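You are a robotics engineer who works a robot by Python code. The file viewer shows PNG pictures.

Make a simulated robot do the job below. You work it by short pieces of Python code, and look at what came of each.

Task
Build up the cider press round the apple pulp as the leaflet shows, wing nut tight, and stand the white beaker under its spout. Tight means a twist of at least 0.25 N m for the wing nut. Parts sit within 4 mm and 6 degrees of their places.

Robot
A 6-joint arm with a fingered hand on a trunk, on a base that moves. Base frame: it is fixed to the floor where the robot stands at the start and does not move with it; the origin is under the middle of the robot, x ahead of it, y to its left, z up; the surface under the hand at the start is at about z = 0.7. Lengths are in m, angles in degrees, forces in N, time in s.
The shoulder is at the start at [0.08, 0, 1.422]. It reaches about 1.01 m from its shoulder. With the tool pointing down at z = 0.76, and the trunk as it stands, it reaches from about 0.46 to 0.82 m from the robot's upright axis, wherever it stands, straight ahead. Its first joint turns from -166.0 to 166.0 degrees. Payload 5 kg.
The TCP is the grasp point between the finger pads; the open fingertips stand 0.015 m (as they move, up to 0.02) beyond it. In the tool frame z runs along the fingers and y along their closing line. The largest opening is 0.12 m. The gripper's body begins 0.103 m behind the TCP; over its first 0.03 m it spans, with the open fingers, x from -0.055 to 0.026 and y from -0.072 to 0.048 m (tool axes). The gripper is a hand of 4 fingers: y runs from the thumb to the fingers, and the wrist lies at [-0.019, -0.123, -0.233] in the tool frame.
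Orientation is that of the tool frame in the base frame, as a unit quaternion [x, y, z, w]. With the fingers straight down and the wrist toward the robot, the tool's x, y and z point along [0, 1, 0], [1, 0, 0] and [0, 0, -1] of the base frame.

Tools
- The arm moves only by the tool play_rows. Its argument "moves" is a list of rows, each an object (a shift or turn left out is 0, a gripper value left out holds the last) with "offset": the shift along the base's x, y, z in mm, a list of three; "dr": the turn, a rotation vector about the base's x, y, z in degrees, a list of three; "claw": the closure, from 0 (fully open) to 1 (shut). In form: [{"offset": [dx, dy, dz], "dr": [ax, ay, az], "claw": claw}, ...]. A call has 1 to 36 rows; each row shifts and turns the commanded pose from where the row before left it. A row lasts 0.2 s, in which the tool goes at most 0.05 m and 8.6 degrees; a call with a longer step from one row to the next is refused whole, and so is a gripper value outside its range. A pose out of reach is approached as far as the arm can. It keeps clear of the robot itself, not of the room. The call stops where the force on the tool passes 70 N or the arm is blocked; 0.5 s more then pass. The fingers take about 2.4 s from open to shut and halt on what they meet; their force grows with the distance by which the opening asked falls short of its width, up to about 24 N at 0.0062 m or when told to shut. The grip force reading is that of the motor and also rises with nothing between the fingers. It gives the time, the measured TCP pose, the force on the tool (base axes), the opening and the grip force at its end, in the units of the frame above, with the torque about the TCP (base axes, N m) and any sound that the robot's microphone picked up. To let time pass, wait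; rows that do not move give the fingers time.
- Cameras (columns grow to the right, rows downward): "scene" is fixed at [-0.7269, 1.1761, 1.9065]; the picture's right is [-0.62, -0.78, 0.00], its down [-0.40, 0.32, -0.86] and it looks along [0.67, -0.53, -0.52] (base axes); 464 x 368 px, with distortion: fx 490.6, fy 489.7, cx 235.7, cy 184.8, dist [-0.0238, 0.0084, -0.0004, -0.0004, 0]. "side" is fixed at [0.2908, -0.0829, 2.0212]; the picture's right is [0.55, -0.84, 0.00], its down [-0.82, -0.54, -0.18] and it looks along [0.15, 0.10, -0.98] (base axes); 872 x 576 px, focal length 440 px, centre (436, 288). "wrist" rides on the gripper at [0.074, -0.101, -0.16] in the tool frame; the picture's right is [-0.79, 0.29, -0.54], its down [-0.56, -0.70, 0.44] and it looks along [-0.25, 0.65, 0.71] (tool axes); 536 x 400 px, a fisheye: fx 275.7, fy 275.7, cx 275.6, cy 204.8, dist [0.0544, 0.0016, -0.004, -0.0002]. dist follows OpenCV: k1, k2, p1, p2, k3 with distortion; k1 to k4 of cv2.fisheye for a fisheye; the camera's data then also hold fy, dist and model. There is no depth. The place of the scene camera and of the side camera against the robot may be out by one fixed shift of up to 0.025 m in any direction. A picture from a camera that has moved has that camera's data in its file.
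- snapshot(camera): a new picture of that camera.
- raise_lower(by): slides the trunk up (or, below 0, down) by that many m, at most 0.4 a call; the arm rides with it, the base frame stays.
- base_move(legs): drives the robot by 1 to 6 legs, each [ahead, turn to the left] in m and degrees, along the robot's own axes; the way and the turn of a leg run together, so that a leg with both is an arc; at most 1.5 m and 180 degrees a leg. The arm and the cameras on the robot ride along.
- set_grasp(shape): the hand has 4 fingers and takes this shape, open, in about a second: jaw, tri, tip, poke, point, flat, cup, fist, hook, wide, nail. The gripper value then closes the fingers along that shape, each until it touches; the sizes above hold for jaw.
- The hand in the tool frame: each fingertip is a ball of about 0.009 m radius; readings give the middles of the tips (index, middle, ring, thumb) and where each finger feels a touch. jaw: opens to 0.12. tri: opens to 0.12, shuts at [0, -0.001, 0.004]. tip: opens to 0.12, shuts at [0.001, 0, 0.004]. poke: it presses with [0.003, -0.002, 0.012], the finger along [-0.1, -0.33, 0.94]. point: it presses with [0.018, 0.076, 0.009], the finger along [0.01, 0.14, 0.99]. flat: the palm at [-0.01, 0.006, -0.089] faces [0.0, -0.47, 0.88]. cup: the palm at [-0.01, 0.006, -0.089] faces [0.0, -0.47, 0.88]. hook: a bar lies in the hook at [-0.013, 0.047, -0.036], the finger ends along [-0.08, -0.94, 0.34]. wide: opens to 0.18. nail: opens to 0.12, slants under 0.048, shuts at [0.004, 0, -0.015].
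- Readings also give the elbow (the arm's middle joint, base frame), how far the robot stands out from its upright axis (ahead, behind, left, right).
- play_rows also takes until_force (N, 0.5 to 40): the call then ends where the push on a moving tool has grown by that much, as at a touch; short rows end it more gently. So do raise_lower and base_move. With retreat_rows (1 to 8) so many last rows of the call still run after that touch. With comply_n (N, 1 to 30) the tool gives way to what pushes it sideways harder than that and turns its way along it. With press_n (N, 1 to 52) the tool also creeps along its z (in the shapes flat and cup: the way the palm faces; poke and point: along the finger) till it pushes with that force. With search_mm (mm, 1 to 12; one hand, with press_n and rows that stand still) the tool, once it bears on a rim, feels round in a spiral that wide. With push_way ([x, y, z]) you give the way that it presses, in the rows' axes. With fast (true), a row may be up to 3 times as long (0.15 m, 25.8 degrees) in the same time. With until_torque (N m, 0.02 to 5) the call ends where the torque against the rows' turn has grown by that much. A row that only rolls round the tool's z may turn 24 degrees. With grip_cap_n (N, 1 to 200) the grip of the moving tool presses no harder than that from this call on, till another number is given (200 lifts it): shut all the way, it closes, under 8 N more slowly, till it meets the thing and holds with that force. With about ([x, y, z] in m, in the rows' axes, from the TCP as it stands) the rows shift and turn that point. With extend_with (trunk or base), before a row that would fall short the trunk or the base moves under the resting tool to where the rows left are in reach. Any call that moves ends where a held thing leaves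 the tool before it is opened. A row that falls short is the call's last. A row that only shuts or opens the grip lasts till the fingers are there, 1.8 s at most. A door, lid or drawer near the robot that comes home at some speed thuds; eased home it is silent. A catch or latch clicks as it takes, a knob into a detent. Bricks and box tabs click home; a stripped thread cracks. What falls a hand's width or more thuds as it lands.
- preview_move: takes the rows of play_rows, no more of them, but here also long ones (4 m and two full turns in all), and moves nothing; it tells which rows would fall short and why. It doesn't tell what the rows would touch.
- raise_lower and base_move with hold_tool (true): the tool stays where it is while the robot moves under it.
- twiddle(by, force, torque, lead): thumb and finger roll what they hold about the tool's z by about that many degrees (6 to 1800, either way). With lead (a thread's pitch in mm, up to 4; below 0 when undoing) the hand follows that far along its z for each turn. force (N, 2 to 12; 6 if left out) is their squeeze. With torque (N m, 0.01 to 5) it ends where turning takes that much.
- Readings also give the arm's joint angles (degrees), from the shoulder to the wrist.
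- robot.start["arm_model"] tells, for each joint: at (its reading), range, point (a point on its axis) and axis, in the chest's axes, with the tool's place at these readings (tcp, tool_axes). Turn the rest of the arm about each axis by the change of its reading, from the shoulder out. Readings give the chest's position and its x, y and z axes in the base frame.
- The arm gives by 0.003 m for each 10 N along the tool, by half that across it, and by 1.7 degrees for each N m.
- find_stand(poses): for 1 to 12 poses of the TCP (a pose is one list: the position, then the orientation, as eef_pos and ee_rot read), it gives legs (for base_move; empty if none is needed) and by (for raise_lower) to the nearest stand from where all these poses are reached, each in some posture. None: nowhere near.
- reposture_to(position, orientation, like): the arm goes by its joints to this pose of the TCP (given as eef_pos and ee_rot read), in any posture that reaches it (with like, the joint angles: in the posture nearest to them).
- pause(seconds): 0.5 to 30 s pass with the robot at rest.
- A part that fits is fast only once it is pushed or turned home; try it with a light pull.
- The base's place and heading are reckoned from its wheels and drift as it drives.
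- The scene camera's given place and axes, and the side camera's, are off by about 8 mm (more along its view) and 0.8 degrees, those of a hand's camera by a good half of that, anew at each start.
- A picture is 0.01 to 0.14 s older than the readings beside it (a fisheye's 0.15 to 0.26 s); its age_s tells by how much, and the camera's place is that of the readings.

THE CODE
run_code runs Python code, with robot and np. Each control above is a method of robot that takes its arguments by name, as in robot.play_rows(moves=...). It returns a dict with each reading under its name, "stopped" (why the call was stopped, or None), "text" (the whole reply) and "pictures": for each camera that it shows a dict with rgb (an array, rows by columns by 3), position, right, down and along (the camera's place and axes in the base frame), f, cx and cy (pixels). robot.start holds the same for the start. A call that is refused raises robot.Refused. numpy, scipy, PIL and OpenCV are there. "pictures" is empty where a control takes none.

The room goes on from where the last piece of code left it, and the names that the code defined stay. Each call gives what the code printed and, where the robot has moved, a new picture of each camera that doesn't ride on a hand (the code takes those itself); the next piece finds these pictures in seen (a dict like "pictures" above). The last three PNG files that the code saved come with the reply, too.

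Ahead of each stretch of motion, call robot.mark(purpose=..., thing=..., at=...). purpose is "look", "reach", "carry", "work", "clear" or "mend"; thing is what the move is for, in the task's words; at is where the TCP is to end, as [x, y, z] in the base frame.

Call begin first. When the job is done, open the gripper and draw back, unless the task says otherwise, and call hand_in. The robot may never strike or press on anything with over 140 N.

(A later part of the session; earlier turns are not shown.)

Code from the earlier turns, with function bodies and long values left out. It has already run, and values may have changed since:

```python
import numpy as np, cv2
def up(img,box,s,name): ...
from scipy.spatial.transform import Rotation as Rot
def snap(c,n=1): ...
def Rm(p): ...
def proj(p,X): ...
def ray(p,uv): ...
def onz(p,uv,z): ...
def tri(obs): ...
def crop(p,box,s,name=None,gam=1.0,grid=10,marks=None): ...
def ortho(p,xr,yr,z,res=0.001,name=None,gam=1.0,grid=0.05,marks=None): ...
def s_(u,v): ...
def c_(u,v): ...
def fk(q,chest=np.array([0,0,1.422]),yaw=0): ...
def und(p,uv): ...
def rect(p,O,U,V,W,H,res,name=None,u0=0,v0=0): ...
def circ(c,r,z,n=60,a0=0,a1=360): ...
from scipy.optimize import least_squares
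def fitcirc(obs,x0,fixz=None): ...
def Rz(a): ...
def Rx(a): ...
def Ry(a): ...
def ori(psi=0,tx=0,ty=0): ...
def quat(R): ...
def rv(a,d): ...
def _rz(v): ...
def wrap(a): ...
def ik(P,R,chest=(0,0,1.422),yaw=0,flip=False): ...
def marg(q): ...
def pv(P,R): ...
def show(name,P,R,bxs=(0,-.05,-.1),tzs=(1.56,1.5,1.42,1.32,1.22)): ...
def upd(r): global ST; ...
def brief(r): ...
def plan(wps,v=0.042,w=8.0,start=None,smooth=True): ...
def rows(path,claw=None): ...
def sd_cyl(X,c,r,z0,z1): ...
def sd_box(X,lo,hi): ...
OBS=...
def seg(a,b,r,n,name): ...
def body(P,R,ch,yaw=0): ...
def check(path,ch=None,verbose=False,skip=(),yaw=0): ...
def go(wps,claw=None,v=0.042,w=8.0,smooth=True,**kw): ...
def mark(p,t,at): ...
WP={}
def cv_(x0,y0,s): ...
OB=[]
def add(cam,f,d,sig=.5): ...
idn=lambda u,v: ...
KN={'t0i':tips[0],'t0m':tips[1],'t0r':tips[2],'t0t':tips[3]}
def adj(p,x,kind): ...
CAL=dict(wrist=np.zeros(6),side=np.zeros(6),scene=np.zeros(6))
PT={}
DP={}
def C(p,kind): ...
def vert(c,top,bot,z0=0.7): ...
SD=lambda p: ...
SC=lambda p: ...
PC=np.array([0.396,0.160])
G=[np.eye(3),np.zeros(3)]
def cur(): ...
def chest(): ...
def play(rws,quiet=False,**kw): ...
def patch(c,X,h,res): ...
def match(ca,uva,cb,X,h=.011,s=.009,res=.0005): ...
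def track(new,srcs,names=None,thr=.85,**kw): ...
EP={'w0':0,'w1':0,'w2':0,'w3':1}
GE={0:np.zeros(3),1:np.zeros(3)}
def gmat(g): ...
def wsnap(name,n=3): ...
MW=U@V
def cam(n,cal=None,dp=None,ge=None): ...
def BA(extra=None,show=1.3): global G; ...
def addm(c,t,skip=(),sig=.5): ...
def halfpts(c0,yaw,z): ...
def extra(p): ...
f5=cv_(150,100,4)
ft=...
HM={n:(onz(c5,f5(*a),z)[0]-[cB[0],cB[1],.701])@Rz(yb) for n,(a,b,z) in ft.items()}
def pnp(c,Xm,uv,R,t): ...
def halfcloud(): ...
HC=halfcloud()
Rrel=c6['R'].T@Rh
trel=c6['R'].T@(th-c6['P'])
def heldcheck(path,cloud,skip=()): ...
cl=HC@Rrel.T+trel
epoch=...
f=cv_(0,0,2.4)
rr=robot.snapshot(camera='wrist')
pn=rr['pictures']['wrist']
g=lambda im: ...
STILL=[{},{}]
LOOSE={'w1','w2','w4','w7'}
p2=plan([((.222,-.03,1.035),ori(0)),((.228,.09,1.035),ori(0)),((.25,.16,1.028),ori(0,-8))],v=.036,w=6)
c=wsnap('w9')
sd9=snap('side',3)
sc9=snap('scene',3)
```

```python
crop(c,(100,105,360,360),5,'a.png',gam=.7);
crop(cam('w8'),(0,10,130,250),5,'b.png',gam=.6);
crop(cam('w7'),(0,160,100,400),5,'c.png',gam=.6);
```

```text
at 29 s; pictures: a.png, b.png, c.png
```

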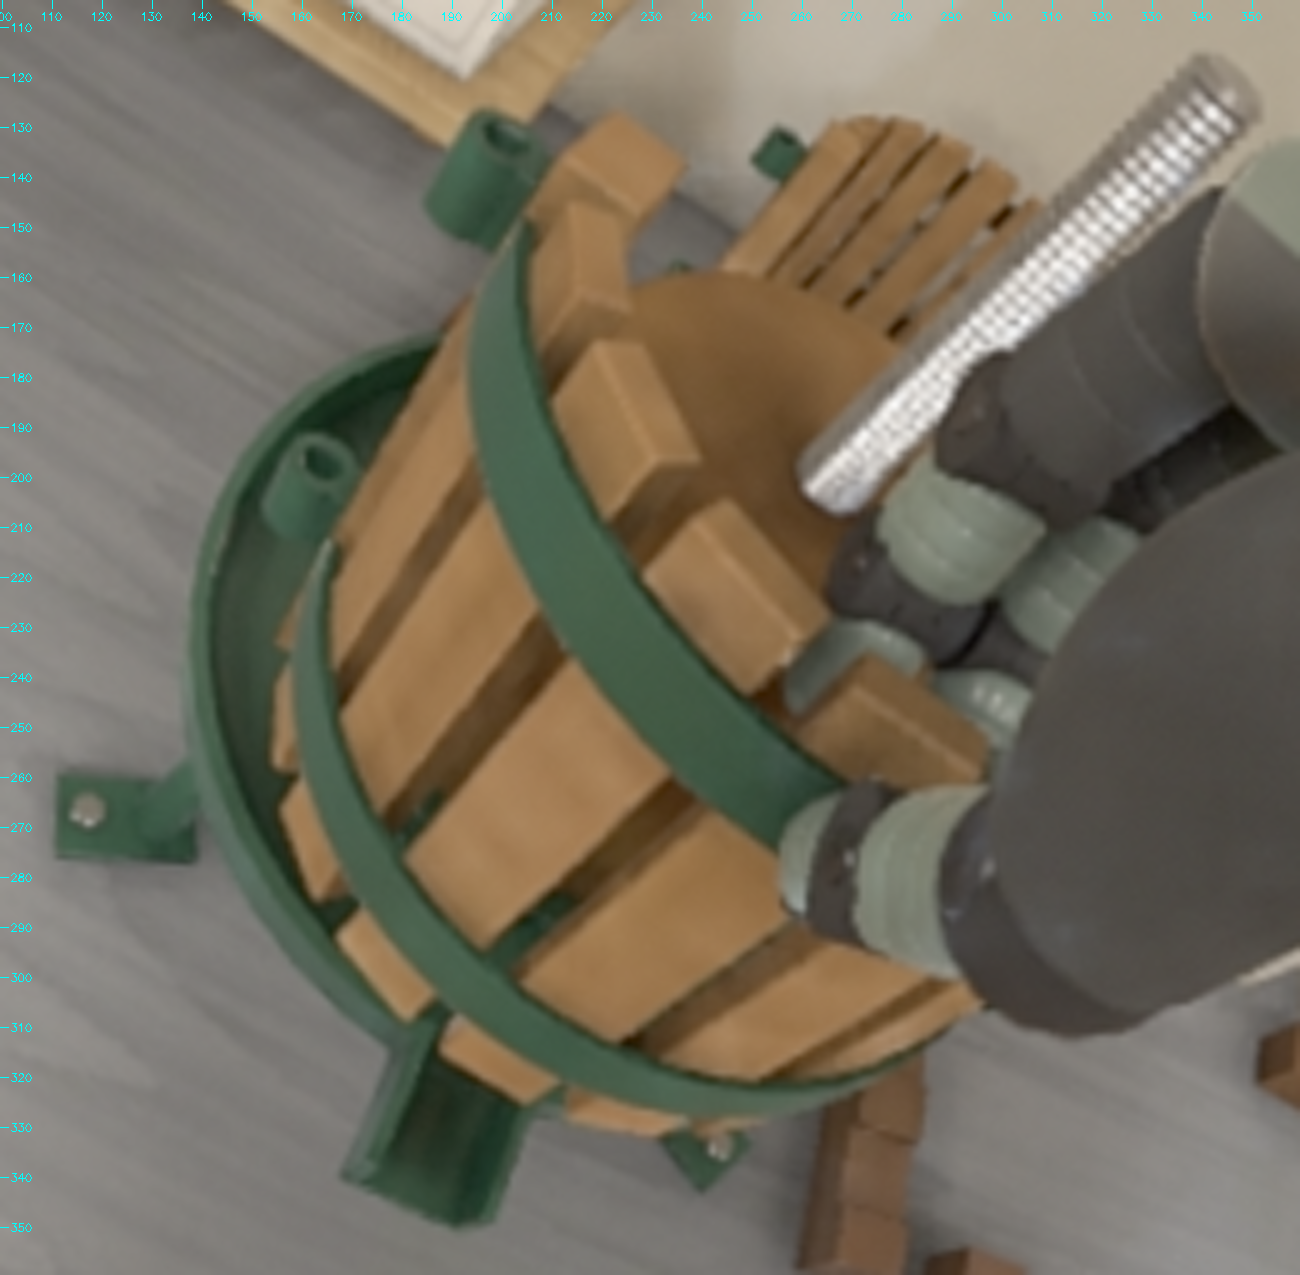

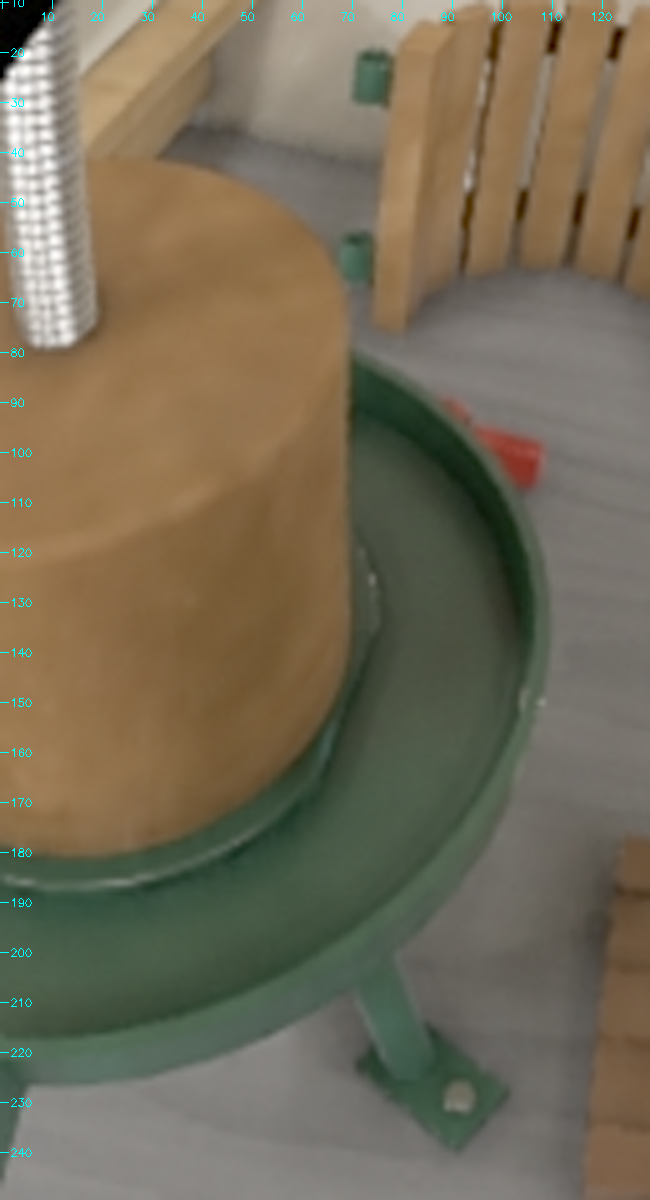

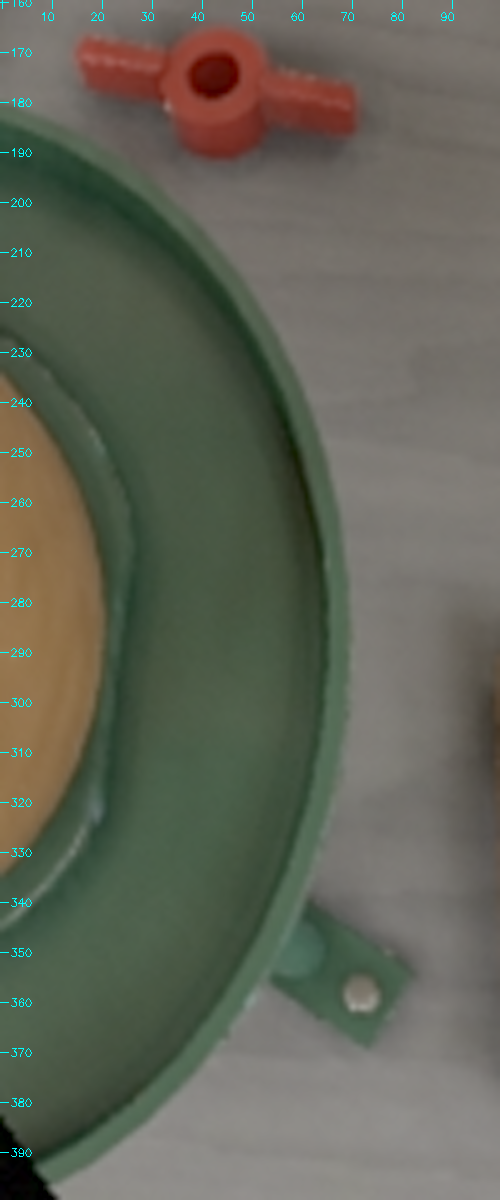

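```python
f9=cv_(100,105,5)
add('w9',f9,dict(sp=(1224,86),fL=(87,810),fR=(720,1146),aUL=(787,139),lBR=(467,80),spb=(834,484)),.5)
add('w9',cv_(0,0,2.4),dict(lBL=(135,76),k3FL=(915,874),k3FR=(931,875),k2NL=(861,760),k2NR=(937,803),b2R=(949,773)),.9)
add('scene',cv_(215,150,10),dict(fL=(316,1222),spb=(466,472)),.5)
add('w8',cv_(0,10,5),dict(spb=(55,316)),.7)
add('side',cv_(320,215,9),dict(spb=(501,524)),.5)
add('w0',cv_(100,260,5),dict(fB=(289,662)),.5)
import inspect
PRI=lambda w:(np.array([.0012]*3+[.004,.004,.012]) if w in LOOSE else np.array([.0006]*3+[.002]*3))
def BA(extra=None,show=1.3,only=None):
    global G
    names=sorted({o[1] for o in OB if o[1] not in KN and sum(1 for a in OB if a[1]==o[1])>1})
    ws=sorted({o[0] for o in OB}-{'side','scene'}); es=sorted({EP[w] for w in ws}-{0})
    X0=[PT[n] if n in PT else tri([(cam(o[0]),o[2]) for o in OB if o[1]==n])[0] for n in names]
    ob=[o for o in OB if o[1] in names or o[1] in KN]; cams=sorted({o[0] for o in ob}); byc={c:[o for o in ob if o[0]==c] for c in cams}
    a=21+6*len(ws); b=a+3*len(es)
    def unp(x):
        cal=dict(wrist=x[:6],side=x[6:12],scene=x[12:18]); dp={w:x[21+6*i:27+6*i] for i,w in enumerate(ws)}
        ge=dict(GE); ge.update({e:x[a+3*i:a+3*i+3] for i,e in enumerate(es)})
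        pts=dict(KN); pts.update({n:x[b+3*i:b+3*i+3] for i,n in enumerate(names)}); return cal,dp,ge,pts
    cache={}
    def res(x,rep=False):
        cal,dp,ge,pts=unp(x); out=[]
        for c in cams:
            oo=byc[c]; X=np.array([pts[o[1]] for o in oo])
            key=X.tobytes()+(cal[c].tobytes() if c in cal else cal['wrist'].tobytes()+dp[c].tobytes()+ge[EP[c]].tobytes())
            if (c,key) in cache and not rep: out.append(cache[c,key]); continue
            e=proj(cam(c,cal,dp.get(c),ge),X)-np.array([o[2] for o in oo])
            if rep and (only is None or c in only): print(c,'rms %.2f'%np.sqrt((e**2).mean()),np.round(dp[c][:3]*1000,1) if c in dp else '',np.round(np.degrees(dp[c][3:]),2) if c in dp else '',[(o[1],np.round(a_,1).tolist()) for o,a_ in zip(oo,e) if np.abs(a_).max()>show])
            cache[c,key]=(e/np.array([o[3] for o in oo])[:,None]).ravel(); out.append(cache[c,key])
        sh=x[18:21]
        out+=[x[:3]/.003,x[3:6]/.006,(x[6:9]-sh)/.006,x[9:12]/.011,(x[12:15]-sh)/.006,x[15:18]/.011,sh/.012,x[a:b]/.02]
        for w in ws: out+=[dp[w]/PRI(w)]
        if extra: out.append(np.array(extra(pts)))
        return np.concatenate(out)
    x0=np.concatenate([CAL['wrist'],CAL['side'],CAL['scene'],np.zeros(3)]+[DP.get(w,np.zeros(6)) for w in ws]+[GE[e] for e in es]+X0)
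    r=least_squares(res,x0,loss='soft_l1',f_scale=2,x_scale=.001,max_nfev=10); res(r.x,True)
    cal,dp,ge,pts=unp(r.x); CAL.update({k:v.copy() for k,v in cal.items()}); DP.update(dp); GE.update(ge); PT.update({n:pts[n].copy() for n in names})
    sdv=np.sqrt(np.diag(np.linalg.inv(r.jac.T@r.jac)))
    for i,k in enumerate(CAL): print(k,np.round(CAL[k][:3]*1000,1),np.round(np.degrees(CAL[k][3:]),2),'+-',np.round(sdv[6*i:6*i+3]*1000,1),np.round(np.degrees(sdv[6*i+3:6*i+6]),2))
    for e in es: print('epoch',e,np.round(GE[e][:2]*1000,1),round(np.degrees(GE[e][2]),2))
    G=gmat(GE[epoch])
extra0=extra
def extra(p): return extra0(p)+list((p['sp']-p['spb'])[:2]/.0004)+[(p['fL'][2]-p['fR'][2])/.0005,(np.linalg.norm((p['fL']-p['sp'])[:2])-np.linalg.norm((p['fR']-p['sp'])[:2]))/.0007]
BA(extra)
for n in ('aUL','aUR','sp','spb','fL','fR','tc','tn','kFL'): print(n,PT[n])
d=PT['fL']-PT['fR'];print('press yaw',np.degrees(np.arctan2(-d[0],d[1])),onz(cam('w0'),cv_(100,260,5)(289,662),PT['fL'][2]))
c=cam('w9')
pk={'ue':(508,137),'le':(319,458),'ef':(617,113),'er':(686,166),'s2i':(701,458),'s2o':(657,466),'s3i':(728,502),'s3o':(690,526),'s4i':(869,655),'s4o':(846,690),'bo1':(411,1021),'bo2':(337,941)}
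def held(c,pk,f,R,t):
    R,t,e=pnp(c,[HM[n] for n in pk],[f(*a) for a in pk.values()],R,t)
    print('rms',round(e,2),'origin',t,'ypr',Rot.from_matrix(R@Rz(180)).as_euler('ZYX',degrees=True),'TCP in half',R.T@(c['P']-t)); return R,t
Rh,th=held(c,pk,f9,c['R']@Rrel,c['P']+c['R']@trel); print(cur()[0],c['P'])
g8=cv_(0,10,5);g7=cv_(0,160,5)
PC=PT['sp'][:2].copy()
def rad(c,uvs,z): P=onz(c,uvs,z); return np.round(np.hypot(*(P[:,:2]-PC).T)*1000,1)
for z in(.82,.825,.83): print(z,'plinth',rad(cam('w8'),[g8(30,884),g8(150,878),g8(250,840),g8(372,580)],z),rad(cam('w7'),[g7(30,355),g7(95,432),g7(60,865)],z),'pulp',rad(cam('w8'),[g8(90,856),g8(200,835),g8(290,770)],z),rad(cam('w7'),[g7(50,440),g7(104,650),g7(50,800)],z))
for z in(.838,.843,.848): print(z,'rim inner',rad(cam('w8'),[g8(50,1038),g8(300,965),g8(480,800),g8(534,650),g8(450,425)],z),rad(cam('w7'),[g7(100,170),g7(300,450),g7(330,650),g7(200,1010)],z))
```

```text
scene rms 0.34   []
side rms 0.31   [('kNR', [1.5, -0.4])]
w0 rms 0.52 [ 0.1 -0.3 -0.2] [ 0.    0.07 -0.07] [('t0t', [1.8, -1.3])]
w1 rms 0.31 [-0.   0.8  0.2] [-0.02  0.02  0.17] []
w2 rms 0.24 [1.8 0.4 0.3] [-0.05 -0.14  0.1 ] []
w3 rms 0.44 [-0.3 -0.2  0.5] [-0.05  0.02  0.02] []
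w4 rms 0.37 [ 0.9  0.3 -0. ] [ 0.12 -0.32  0.34] []
w7 rms 0.49 [ 0.4  0.5 -1.1] [ 0.16 -0.22 -0.98] []
w8 rms 0.38 [-0.1 -0.3  0.1] [-0.04 -0.02 -0.01] []
w9 rms 0.56 [ 0.1  0.3 -0.1] [ 0.   -0.    0.02] [('k3FL', [0.3, -1.3])]
wrist [-0.6 -1.2 -3.8] [0.13 0.57 0.39] +- [0.8 0.9 1.3] [0.11 0.09 0.18]
side [ -3.1  -0.7 -13.2] [-0.36 -0.06  0.35] +- [4.1 3.1 3. ] [0.13 0.17 0.19]
scene [-9.6  7.7 -2.2] [-0.59  0.12  0.22] +- [6.7 6.  6. ] [0.15 0.18 0.19]
epoch 1 [1.4 1.3] -0.18
epoch 2 [-2.7  5.3] -0.28
aUL [0.7048 0.2061 0.8474]
aUR [ 0.7116 -0.0085  0.8476]
sp [0.3951 0.1598 1.0957]
spb [0.395  0.1596 0.9508]
fL [0.3169 0.2875 0.7086]
fR [0.3238 0.0283 0.7085]
tc [ 0.851  -0.4699  0.7016]
tn [ 0.1741 -0.4907  0.7022]
kFL [ 0.7233 -0.1099  0.7295]
press yaw 1.5197667039603173 [[0.543  0.1636 0.7086]]
rms 0.53 origin [0.3302 0.1596 0.8759] ypr [-2.3384  4.7857  0.0766] TCP in half [0.0888 0.0005 0.1452]
[0.2537 0.1618 1.028 ] [0.2538 0.1621 1.0279]
0.82 plinth [79.2 78.8 80.6 85. ] [83.8 83.3 82.2] pulp [69.  70.9 71.2] [72.1 72.2 70.9]
0.825 plinth [81.7 81.9 83.5 83.8] [83.2 83.5 83.6] pulp [72.  74.1 73.8] [72.3 73.7 72.5]
0.83 plinth [84.3 85.  86.5 82.8] [82.7 83.8 84.9] pulp [75.  77.3 76.4] [72.6 75.2 74.1]
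0.838 rim inner [131.8 132.  132.5 132.6 133.3] [131.3 131.8 133.5 132. ]
0.843 rim inner [134.1 134.5 134.  132.6 129.9] [129.8 132.  134.2 132.7]
0.848 rim inner [136.4 137.  135.6 132.7 126.7] [128.3 132.3 134.9 133.4]
at 29 s; pictures: none, as the robot has not moved
```

```python
PYAW=1.5
fs=cv_(300,225,7)
eL=onz(SD(sd9),fs(146,248),1.024)[0];eR=onz(SD(sd9),fs(660,645),1.024)[0];print(eL,eR,(eL+eR)/2,np.degrees(np.arctan2(-(eL-eR)[0],(eL-eR)[1])))
print(np.array([[.0105,-.1073,.149],[.0105,.1073,.149]])@Rh.T+th)
Rrel=c['R'].T@Rh; trel=c['R'].T@(th-c['P']); cl=HC@Rrel.T+trel
def toolfor(o,yaw,pitch=0): 
    Rt=Rz(yaw)@Ry(pitch)@Rz(180)@Rrel.T; return np.array(o)-Rt@trel,Rt
a=toolfor((.368,.1593,.858),PYAW-.7,-.5);b=toolfor((.371,.1594,.833),PYAW-.7,-.7);print(a,b)
p=plan([a+(.016,),b+(.01,)],w=4);check(p);heldcheck(p,cl)
```

```text
[0.3439 0.2648 1.024 ] [0.329  0.0505 1.024 ] [0.3364 0.1576 1.024 ] -3.9673746964458743
[[0.3365 0.2666 1.0254]
 [0.3278 0.0522 1.0251]]
(array([0.278 , 0.1576, 1.0024]), array([[-0.0556,  0.9718,  0.2293],
       [ 0.9984,  0.0552,  0.0082],
       [-0.0047,  0.2294, -0.9733]])) (array([0.2805, 0.1577, 0.9771]), array([[-0.0556,  0.971 ,  0.2327],
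       [ 0.9984,  0.0552,  0.0083],
       [-0.0048,  0.2328, -0.9725]]))
rows 7 joint margin (np.float64(27.6), 0, array([-26.,  -8.,   0., 119., -19., -71.,  26.])) elbow (np.float64(0.057), np.float64(-0.01), 7) {}
held {'pulp': (0.008, 7), 'tray': (-0.011, 7)}
at 29 s; pictures: none, as the robot has not moved
```

```python
def slat(k,r,t,z): a=np.radians(20.3*k); return np.array([r*np.cos(a)-t*np.sin(a),r*np.sin(a)+t*np.cos(a),z])
RI,RO,HW,HH=.0852,.0942,.0112,.1595
HM={'ue':np.array([.009,-.1073,.148]),'le':np.array([.009,-.1073,.049]),'ue2':np.array([.009,.1073,.148]),'le2':np.array([.009,.1073,.049]),
 'ef':np.array([.0015,-.0947,HH]),'er':np.array([.0015,-.0781,HH]),'ef2':np.array([.0015,.0947,HH]),'er2':np.array([.0015,.0781,HH]),
 'ec':np.array([.0135,-.0864,HH]),'ec2':np.array([.0135,.0864,HH]),'erb':np.array([.0015,-.0781,0]),
 's2i':slat(-2,RI,HW,HH),'s2o':slat(-2,RO,HW,HH),'s3i':slat(-1,RI,-HW,HH),'s3o':slat(-1,RO,-HW,HH),'s4i':slat(0,RI,-HW,HH),'s4o':slat(0,RO,-HW,HH),'bo1':slat(-1,RO,HW,0),'bo2':slat(-1,RO,-HW,0)}
def mpnp(sets,R,t,M=None,pr=True):
    M=M or HM
    def res(x): 
        Rr=Rot.from_rotvec(x[3:]).as_matrix()@R
        return np.concatenate([((proj(c,np.array([M[n] for n in pk])@Rr.T+t+x[:3])-np.array([f(*a) for a in pk.values()]))/s).ravel() for c,pk,f,s in sets])
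    r=least_squares(res,np.zeros(6),x_scale=.001); R=Rot.from_rotvec(r.x[3:]).as_matrix()@R;t=t+r.x[:3]
    if pr: print('res',np.round(r.fun,1))
    return R,t
def rep(R,t,P=None,flip=180): print('origin',t,'ypr',Rot.from_matrix(R@Rz(flip)).as_euler('ZYX',degrees=True),'' if P is None else R.T@(P-t))
R_,t_=mpnp([(cam('w5'),{n:v[0] for n,v in ft.items()},f5,1)],Rz(2),np.array([.345,-.19,.7]));rep(R_,t_,cam('w5')['P'],0)
R_,t_=mpnp([(c,pk,f9,1)],Rh,th);rep(R_,t_,c['P'])
spk=dict(ue=(146,248),ue2=(662,645),ec=(185,289),ec2=(601,604),erb=(294,402))
cpk=dict(ue=(272,372),le=(280,572),ec=(310,327))
Rh,th=mpnp([(c,pk,f9,1),(SD(sd9),spk,fs,.5),(SC(sc9),cpk,cv_(215,150,8),.7)],Rh,th);rep(Rh,th,c['P'])
R_,t_=mpnp([(SD(sd9),spk,fs,.5),(SC(sc9),cpk,cv_(215,150,8),.7)],Rh,th);rep(R_,t_,c['P'])
```

```text
res [ 1.8 -0.6  1.5 -1.  -2.   1.4 -1.5  0.2 -0.2  0.1 -0.5 -1.5  0.1  0.  -0.2  0.4  0.3 -0.1  1.5  1.  -0.6 -0.  -0.4 -0. ]
origin [ 0.3413 -0.1908  0.6955] ypr [2.4788 0.002  0.0303] [ 0.0959 -0.0002  0.1494]
res [ 1.  -0.6  2.1 -0.4 -1.4  0.5 -1.3  0.3 -0.6  0.8 -1.1 -0.5 -0.1  0.3  0.7 -0.4 -0.1 -0.5  2.   0.6 -1.5 -0.3  0.2  0.2]
origin [0.3349 0.1593 0.8716] ypr [-2.7228  5.1424 -0.0715] [0.0947 0.0012 0.1485]
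res [ 1.7 -0.5  2.4 -0.1 -0.7  0.7 -0.6  0.6 -0.6  0.7 -1.2 -0.7 -0.1  0.4  0.5 -0.5 -0.1 -0.1  1.8  1.  -2.2  0.6 -0.3  1.   0.1  0.2 -0.1 -1.8 -1.4 -0.9 -0.3
 -0.   0.8 -0.2 -0.9 -1.  -0.9 -1.   0.3  0.8]
origin [0.3327 0.1586 0.8724] ypr [-3.453   5.3467 -0.1669] [0.093  0.0016 0.1475]
res [ 0.7  0.6  0.1 -0.8 -0.7 -0.5  0.   0.9 -0.   0.4 -0.8 -0.8 -0.8 -0.6  0.5  1. ]
origin [0.3312 0.1592 0.8709] ypr [-3.6095  5.8108  0.2531] [0.0929 0.0013 0.1484]
at 29 s; pictures: none, as the robot has not moved
```

```python
Rrel=c['R'].T@Rh; trel=c['R'].T@(th-c['P']); cl=HC@Rrel.T+trel
a=toolfor((.368,.1592,.856),PYAW,-.4);b=toolfor((.371,.1594,.832),PYAW,-.4);print(b[0])
p=plan([a+(.014,),b+(.008,)],w=4);check(p)
r=play(rows(p,1.0)+STILL,until_force=4)
c=wsnap('w10');sd=snap('side',3);sc=snap('scene',3)
Rh=c['R']@Rrel;th=c['P']+c['R']@trel;rep(Rh,th)
mk=np.array(list(HM.values()))@Rh.T+th
crop(c,(100,60,360,360),4,'a.png',gam=.7,marks=np.vstack([mk,PT['sp'],PT['fL'],PT['fR']]));
crop(SC(sc),(215,150,330,285),8,'b.png',gam=.6,marks=mk);
crop(SD(sd),(300,225,440,355),8,'c.png',gam=.6,marks=mk);
```

```text
[0.277  0.1553 0.9789]
rows 8 joint margin (np.float64(27.6), 0, array([-26.,  -8.,   0., 119., -19., -71.,  26.])) elbow (np.float64(0.051), np.float64(-0.012), 8) {}
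t 32.4 stop: None P [0.2771 0.154  0.9801] zax [ 0.238   0.0183 -0.9711] yax [0.9673 0.0854 0.2387] F [-0.2, 0.4, -3.6] T [-0.03, 0.21, 0.01] w 0.0083 g 23.9 chest 1.5600999999999998
    mean force: [-0.18, -0.23, -5.23]
    touch: [[0.0113, 0.0075, 0.0033], [-0.0144, 0.0068, 0.0039], -, [0.0013, -0.0072, 0.0048]]
    joint angles: [-21.8, -10.1, 0.0, 110.6, -16.7, -52.0, 21.3]
    joints allow a turn about the tool's z of: [100.0, -140.0]
origin [0.3715 0.1584 0.8335] ypr [ 1.5473 -0.5701  0.1001]
at 32 s; pictures: scene, side, a.png, b.png, c.png
```

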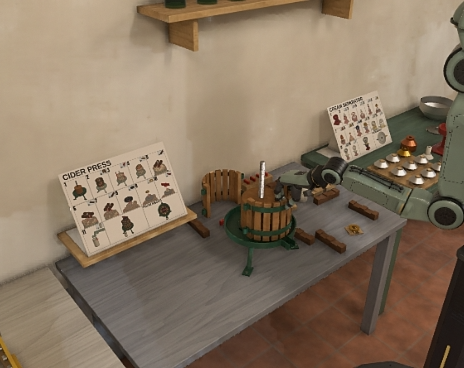

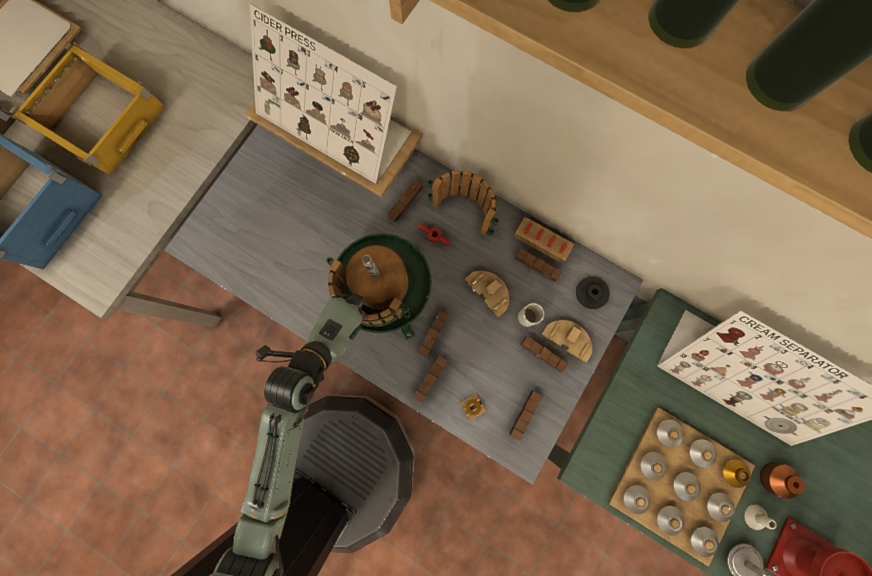

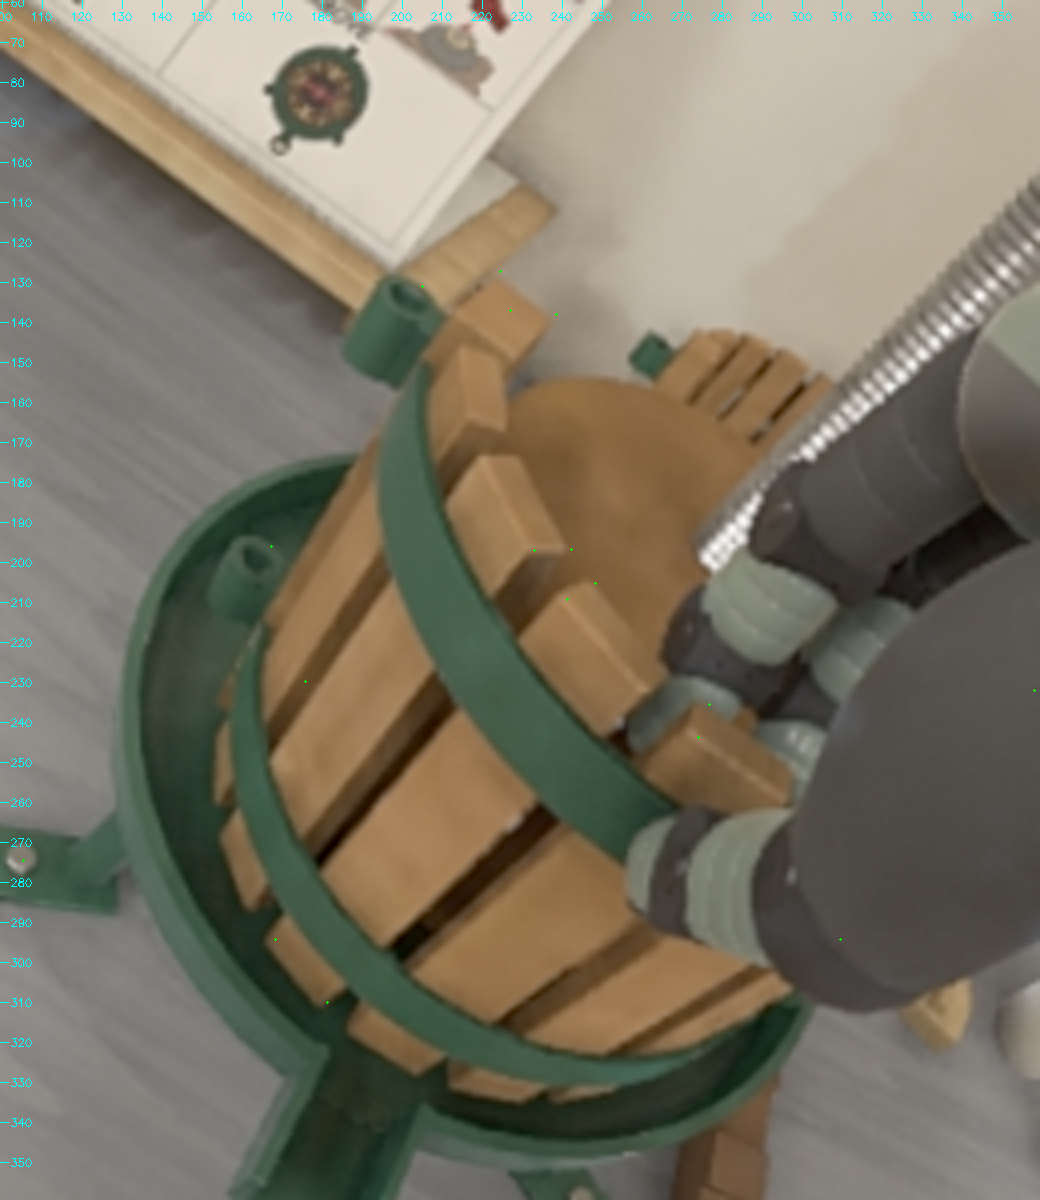

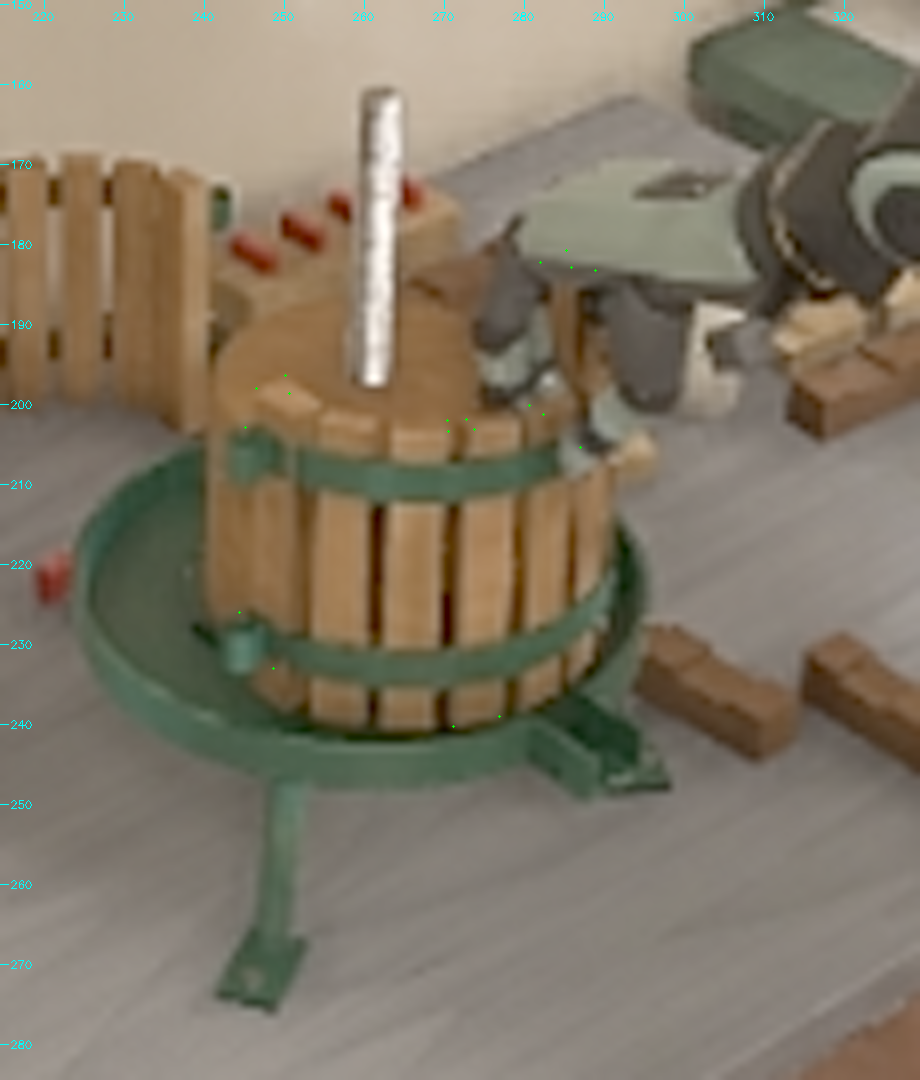

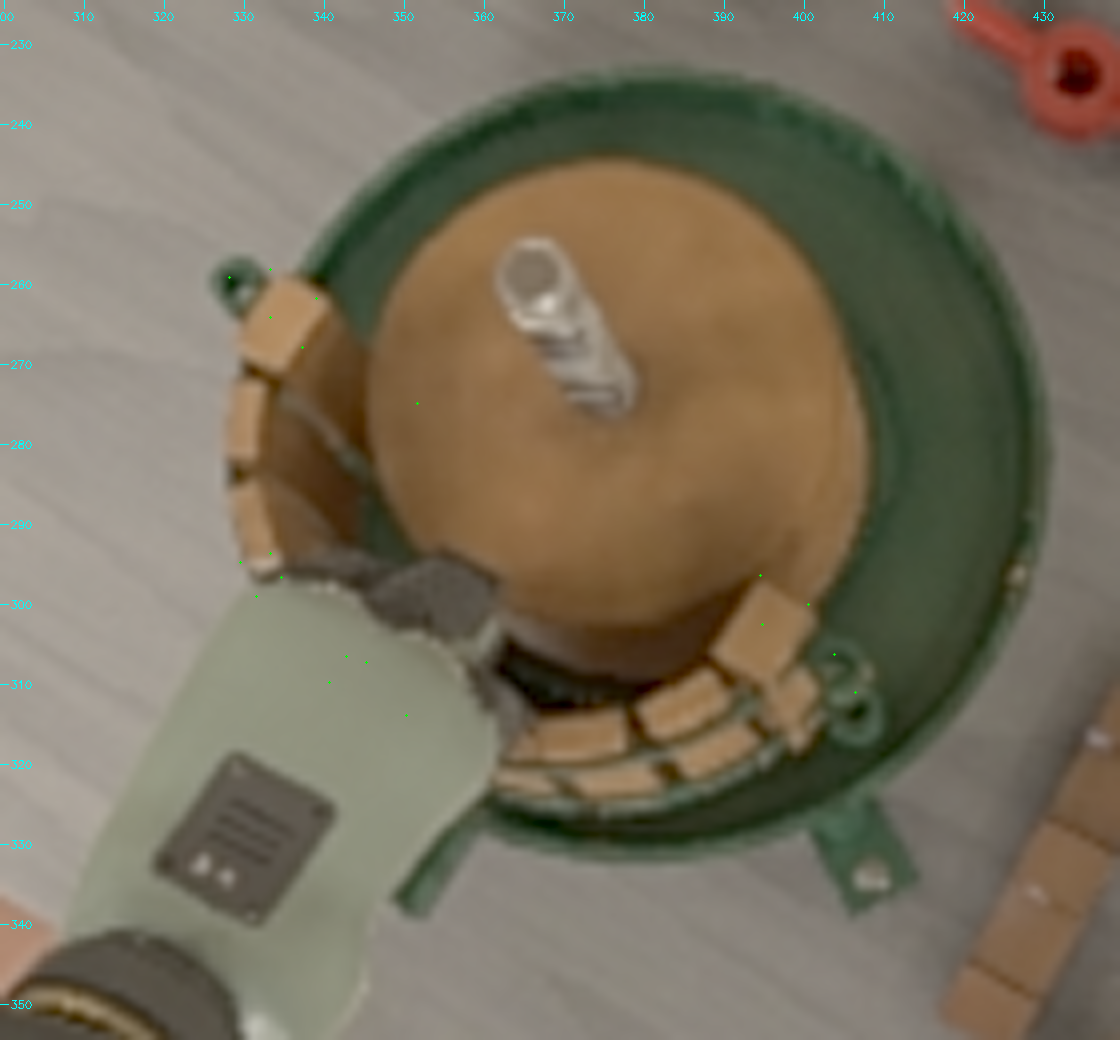

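```python
fa=cv_(100,60,4);fs8=cv_(300,225,8);fc8=cv_(215,150,8)
pk={'ue':(408,297),'le':(257,556),'ef':(494,279),'er':(551,322),'s2i':(566,549),'s2o':(530,555),'s3i':(588,580),'s3o':(558,597),'s4i':(703,703),'s4o':(686,730),'bo1':(322,1008),'bo2':(263,941)}
spk=dict(ue=(236,283),ue2=(833,667),le2=(853,711),ec=(285,323),ec2=(763,634))
cpk=dict(ue=(250,436),le=(244,626),ec=(289,396))
sets=[(c,pk,fa,1),(SD(sd),spk,fs8,.5),(SC(sc),cpk,fc8,.7)]
Rh,th=mpnp(sets,Rh,th);rep(Rh,th,c['P'])
R_,t_=mpnp(sets[1:],Rh,th);rep(R_,t_,c['P'])
R_,t_=mpnp(sets[:1],Rh,th);rep(R_,t_,c['P'])
print(c['P'],cur()[0])
```

```text
res [ 2.7 -0.4  2.1  0.2  0.5  0.7 -0.   0.5 -0.5  0.3 -0.8 -1.3 -0.2  0.9  0.5  0.3 -0.7  0.4  1.   1.5 -1.4  1.3  0.4  2.1 -0.1 -1.5 -0.5 -1.3 -1.1 -1.1 -2.3
 -1.6 -0.6 -0.9 -1.2 -0.5 -0.5 -1.  -0.4  0.5]
origin [0.3669 0.1579 0.8299] ypr [0.6168 1.0429 0.0459] [0.0926 0.0029 0.1485]
res [ 0.8 -0.1  0.4 -0.1 -0.2  0.1 -1.4 -0.2  0.3  0.3 -0.6 -0.1  0.2 -0.6  0.3  0.9]
origin [0.3663 0.1561 0.8287] ypr [ 0.6727  1.0769 -0.069 ] [0.0921 0.0013 0.1497]
res [ 1.4 -0.6  0.9 -0.5 -0.9  0.4 -1.4  0.1 -0.4  0.2 -0.5 -1.2 -0.1  0.7  0.8  0.2 -0.7 -0.5  1.2  0.6 -1.  -0.4  0.7  0.8]
origin [0.3703 0.1603 0.8281] ypr [1.9274 0.9943 0.3747] [0.096  0.0022 0.1504]
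[0.2771 0.154  0.9801] [0.2771 0.154  0.9801]
at 32 s; pictures: none, as the robot has not moved
```

```python
Rrel=c['R'].T@Rh; trel=c['R'].T@(th-c['P'])
def halfpose():
    P,R=cur(); return R@Rrel,P+R@trel
a=toolfor((.368,.1586,.827),1.1,-.2);b=toolfor((.368,.1586,.815),1.1,-.2)
r=play(rows(plan([a+(.002,),b+(.002,)],w=1,smooth=False),1.0),until_force=2.5);rep(*halfpose())
```

```text
t 34.6 stop: stopped in row 8: the force on the tool changed by as much as was asked; the commanded pose now lies on the row's line, as far along as the tool got P [0.2728 0.1546 0.9662] zax [ 0.2603  0.0174 -0.9654] yax [0.961  0.0926 0.2607] F [-0.6, 0.6, -4.8] T [-0.01, 0.22, -0.03] w 0.0084 g 24.3 chest 1.5599999999999998
    touch: [[0.0113, 0.0088, 0.0033], [-0.0144, 0.0069, 0.0022], -, [0.0004, -0.007, 0.0042]]
    joint angles: [-22.1, -11.0, 0.0, 108.7, -18.1, -48.3, 22.5]
    joints allow a turn about the tool's z of: [110.0, -150.0]
    stopped in row 8: the force on the tool changed by as much as was asked; the commanded pose now lies on the row's line, as far along as the tool got
origin [0.3658 0.1585 0.8179] ypr [ 0.9669 -0.1898 -0.2199]
at 35 s; pictures: scene, side
```

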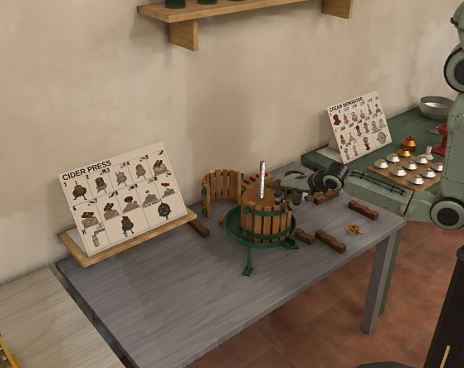

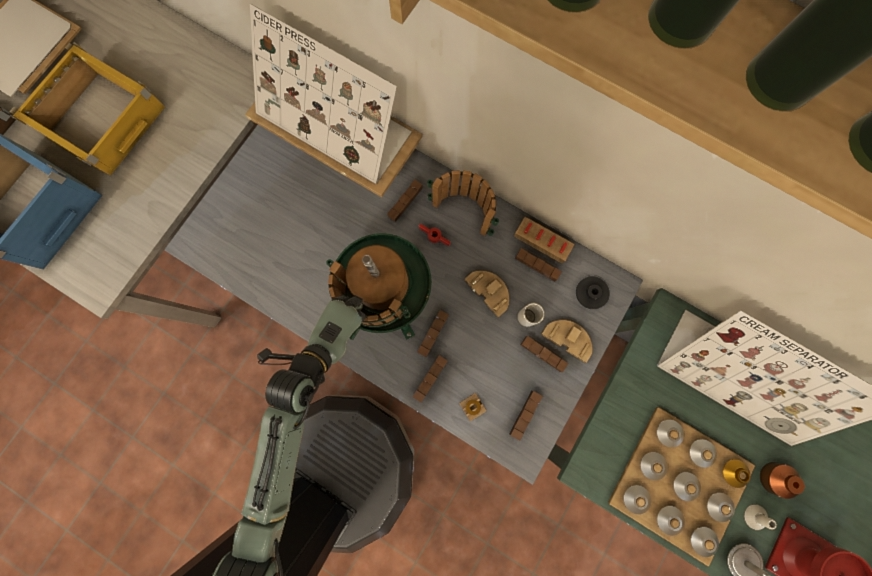

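```python
a=toolfor((.376,.1592,.8192),1.3,-.4);b=toolfor((.3955,.1598,.8192),1.4,-.4)
r=play(rows(plan([a+(.005,),b+(.004,)],w=1),1.0)+STILL,until_force=5);rep(*halfpose())
c=wsnap('w11');sd=snap('side',3);sc=snap('scene',3)
Rh,th=halfpose();mk=np.array(list(HM.values()))@Rh.T+th
crop(c,(100,60,360,360),4,'a.png',gam=.7,marks=np.vstack([mk,PT['sp'],PT['fL'],PT['fR']]));
crop(SC(sc),(215,150,330,285),8,'b.png',gam=.6,marks=mk);
crop(SD(sd),(300,225,440,355),8,'c.png',gam=.6,marks=mk);
```

```text
t 36.9 stop: None P [0.3035 0.1549 0.9686] zax [ 0.264   0.0255 -0.9642] yax [0.9591 0.0987 0.2653] F [0.7, -0.3, -5.5] T [-0.03, 0.21, -0.01] w 0.0082 g 24.6 chest 1.5600999999999998
    mean force: [-0.03, 0.45, -4.99]
    touch: [[0.0123, 0.0086, 0.0032], [-0.0123, 0.0068, 0.0033], -, [0.0001, -0.0069, 0.0055]]
    joint angles: [-20.0, -7.3, 0.0, 105.5, -15.5, -47.7, 19.3]
    joints allow a turn about the tool's z of: [120.0, -150.0]
origin [0.3971 0.1605 0.8208] ypr [ 1.4228 -0.4315  0.1342]
at 37 s; pictures: scene, side, a.png, b.png, c.png
```

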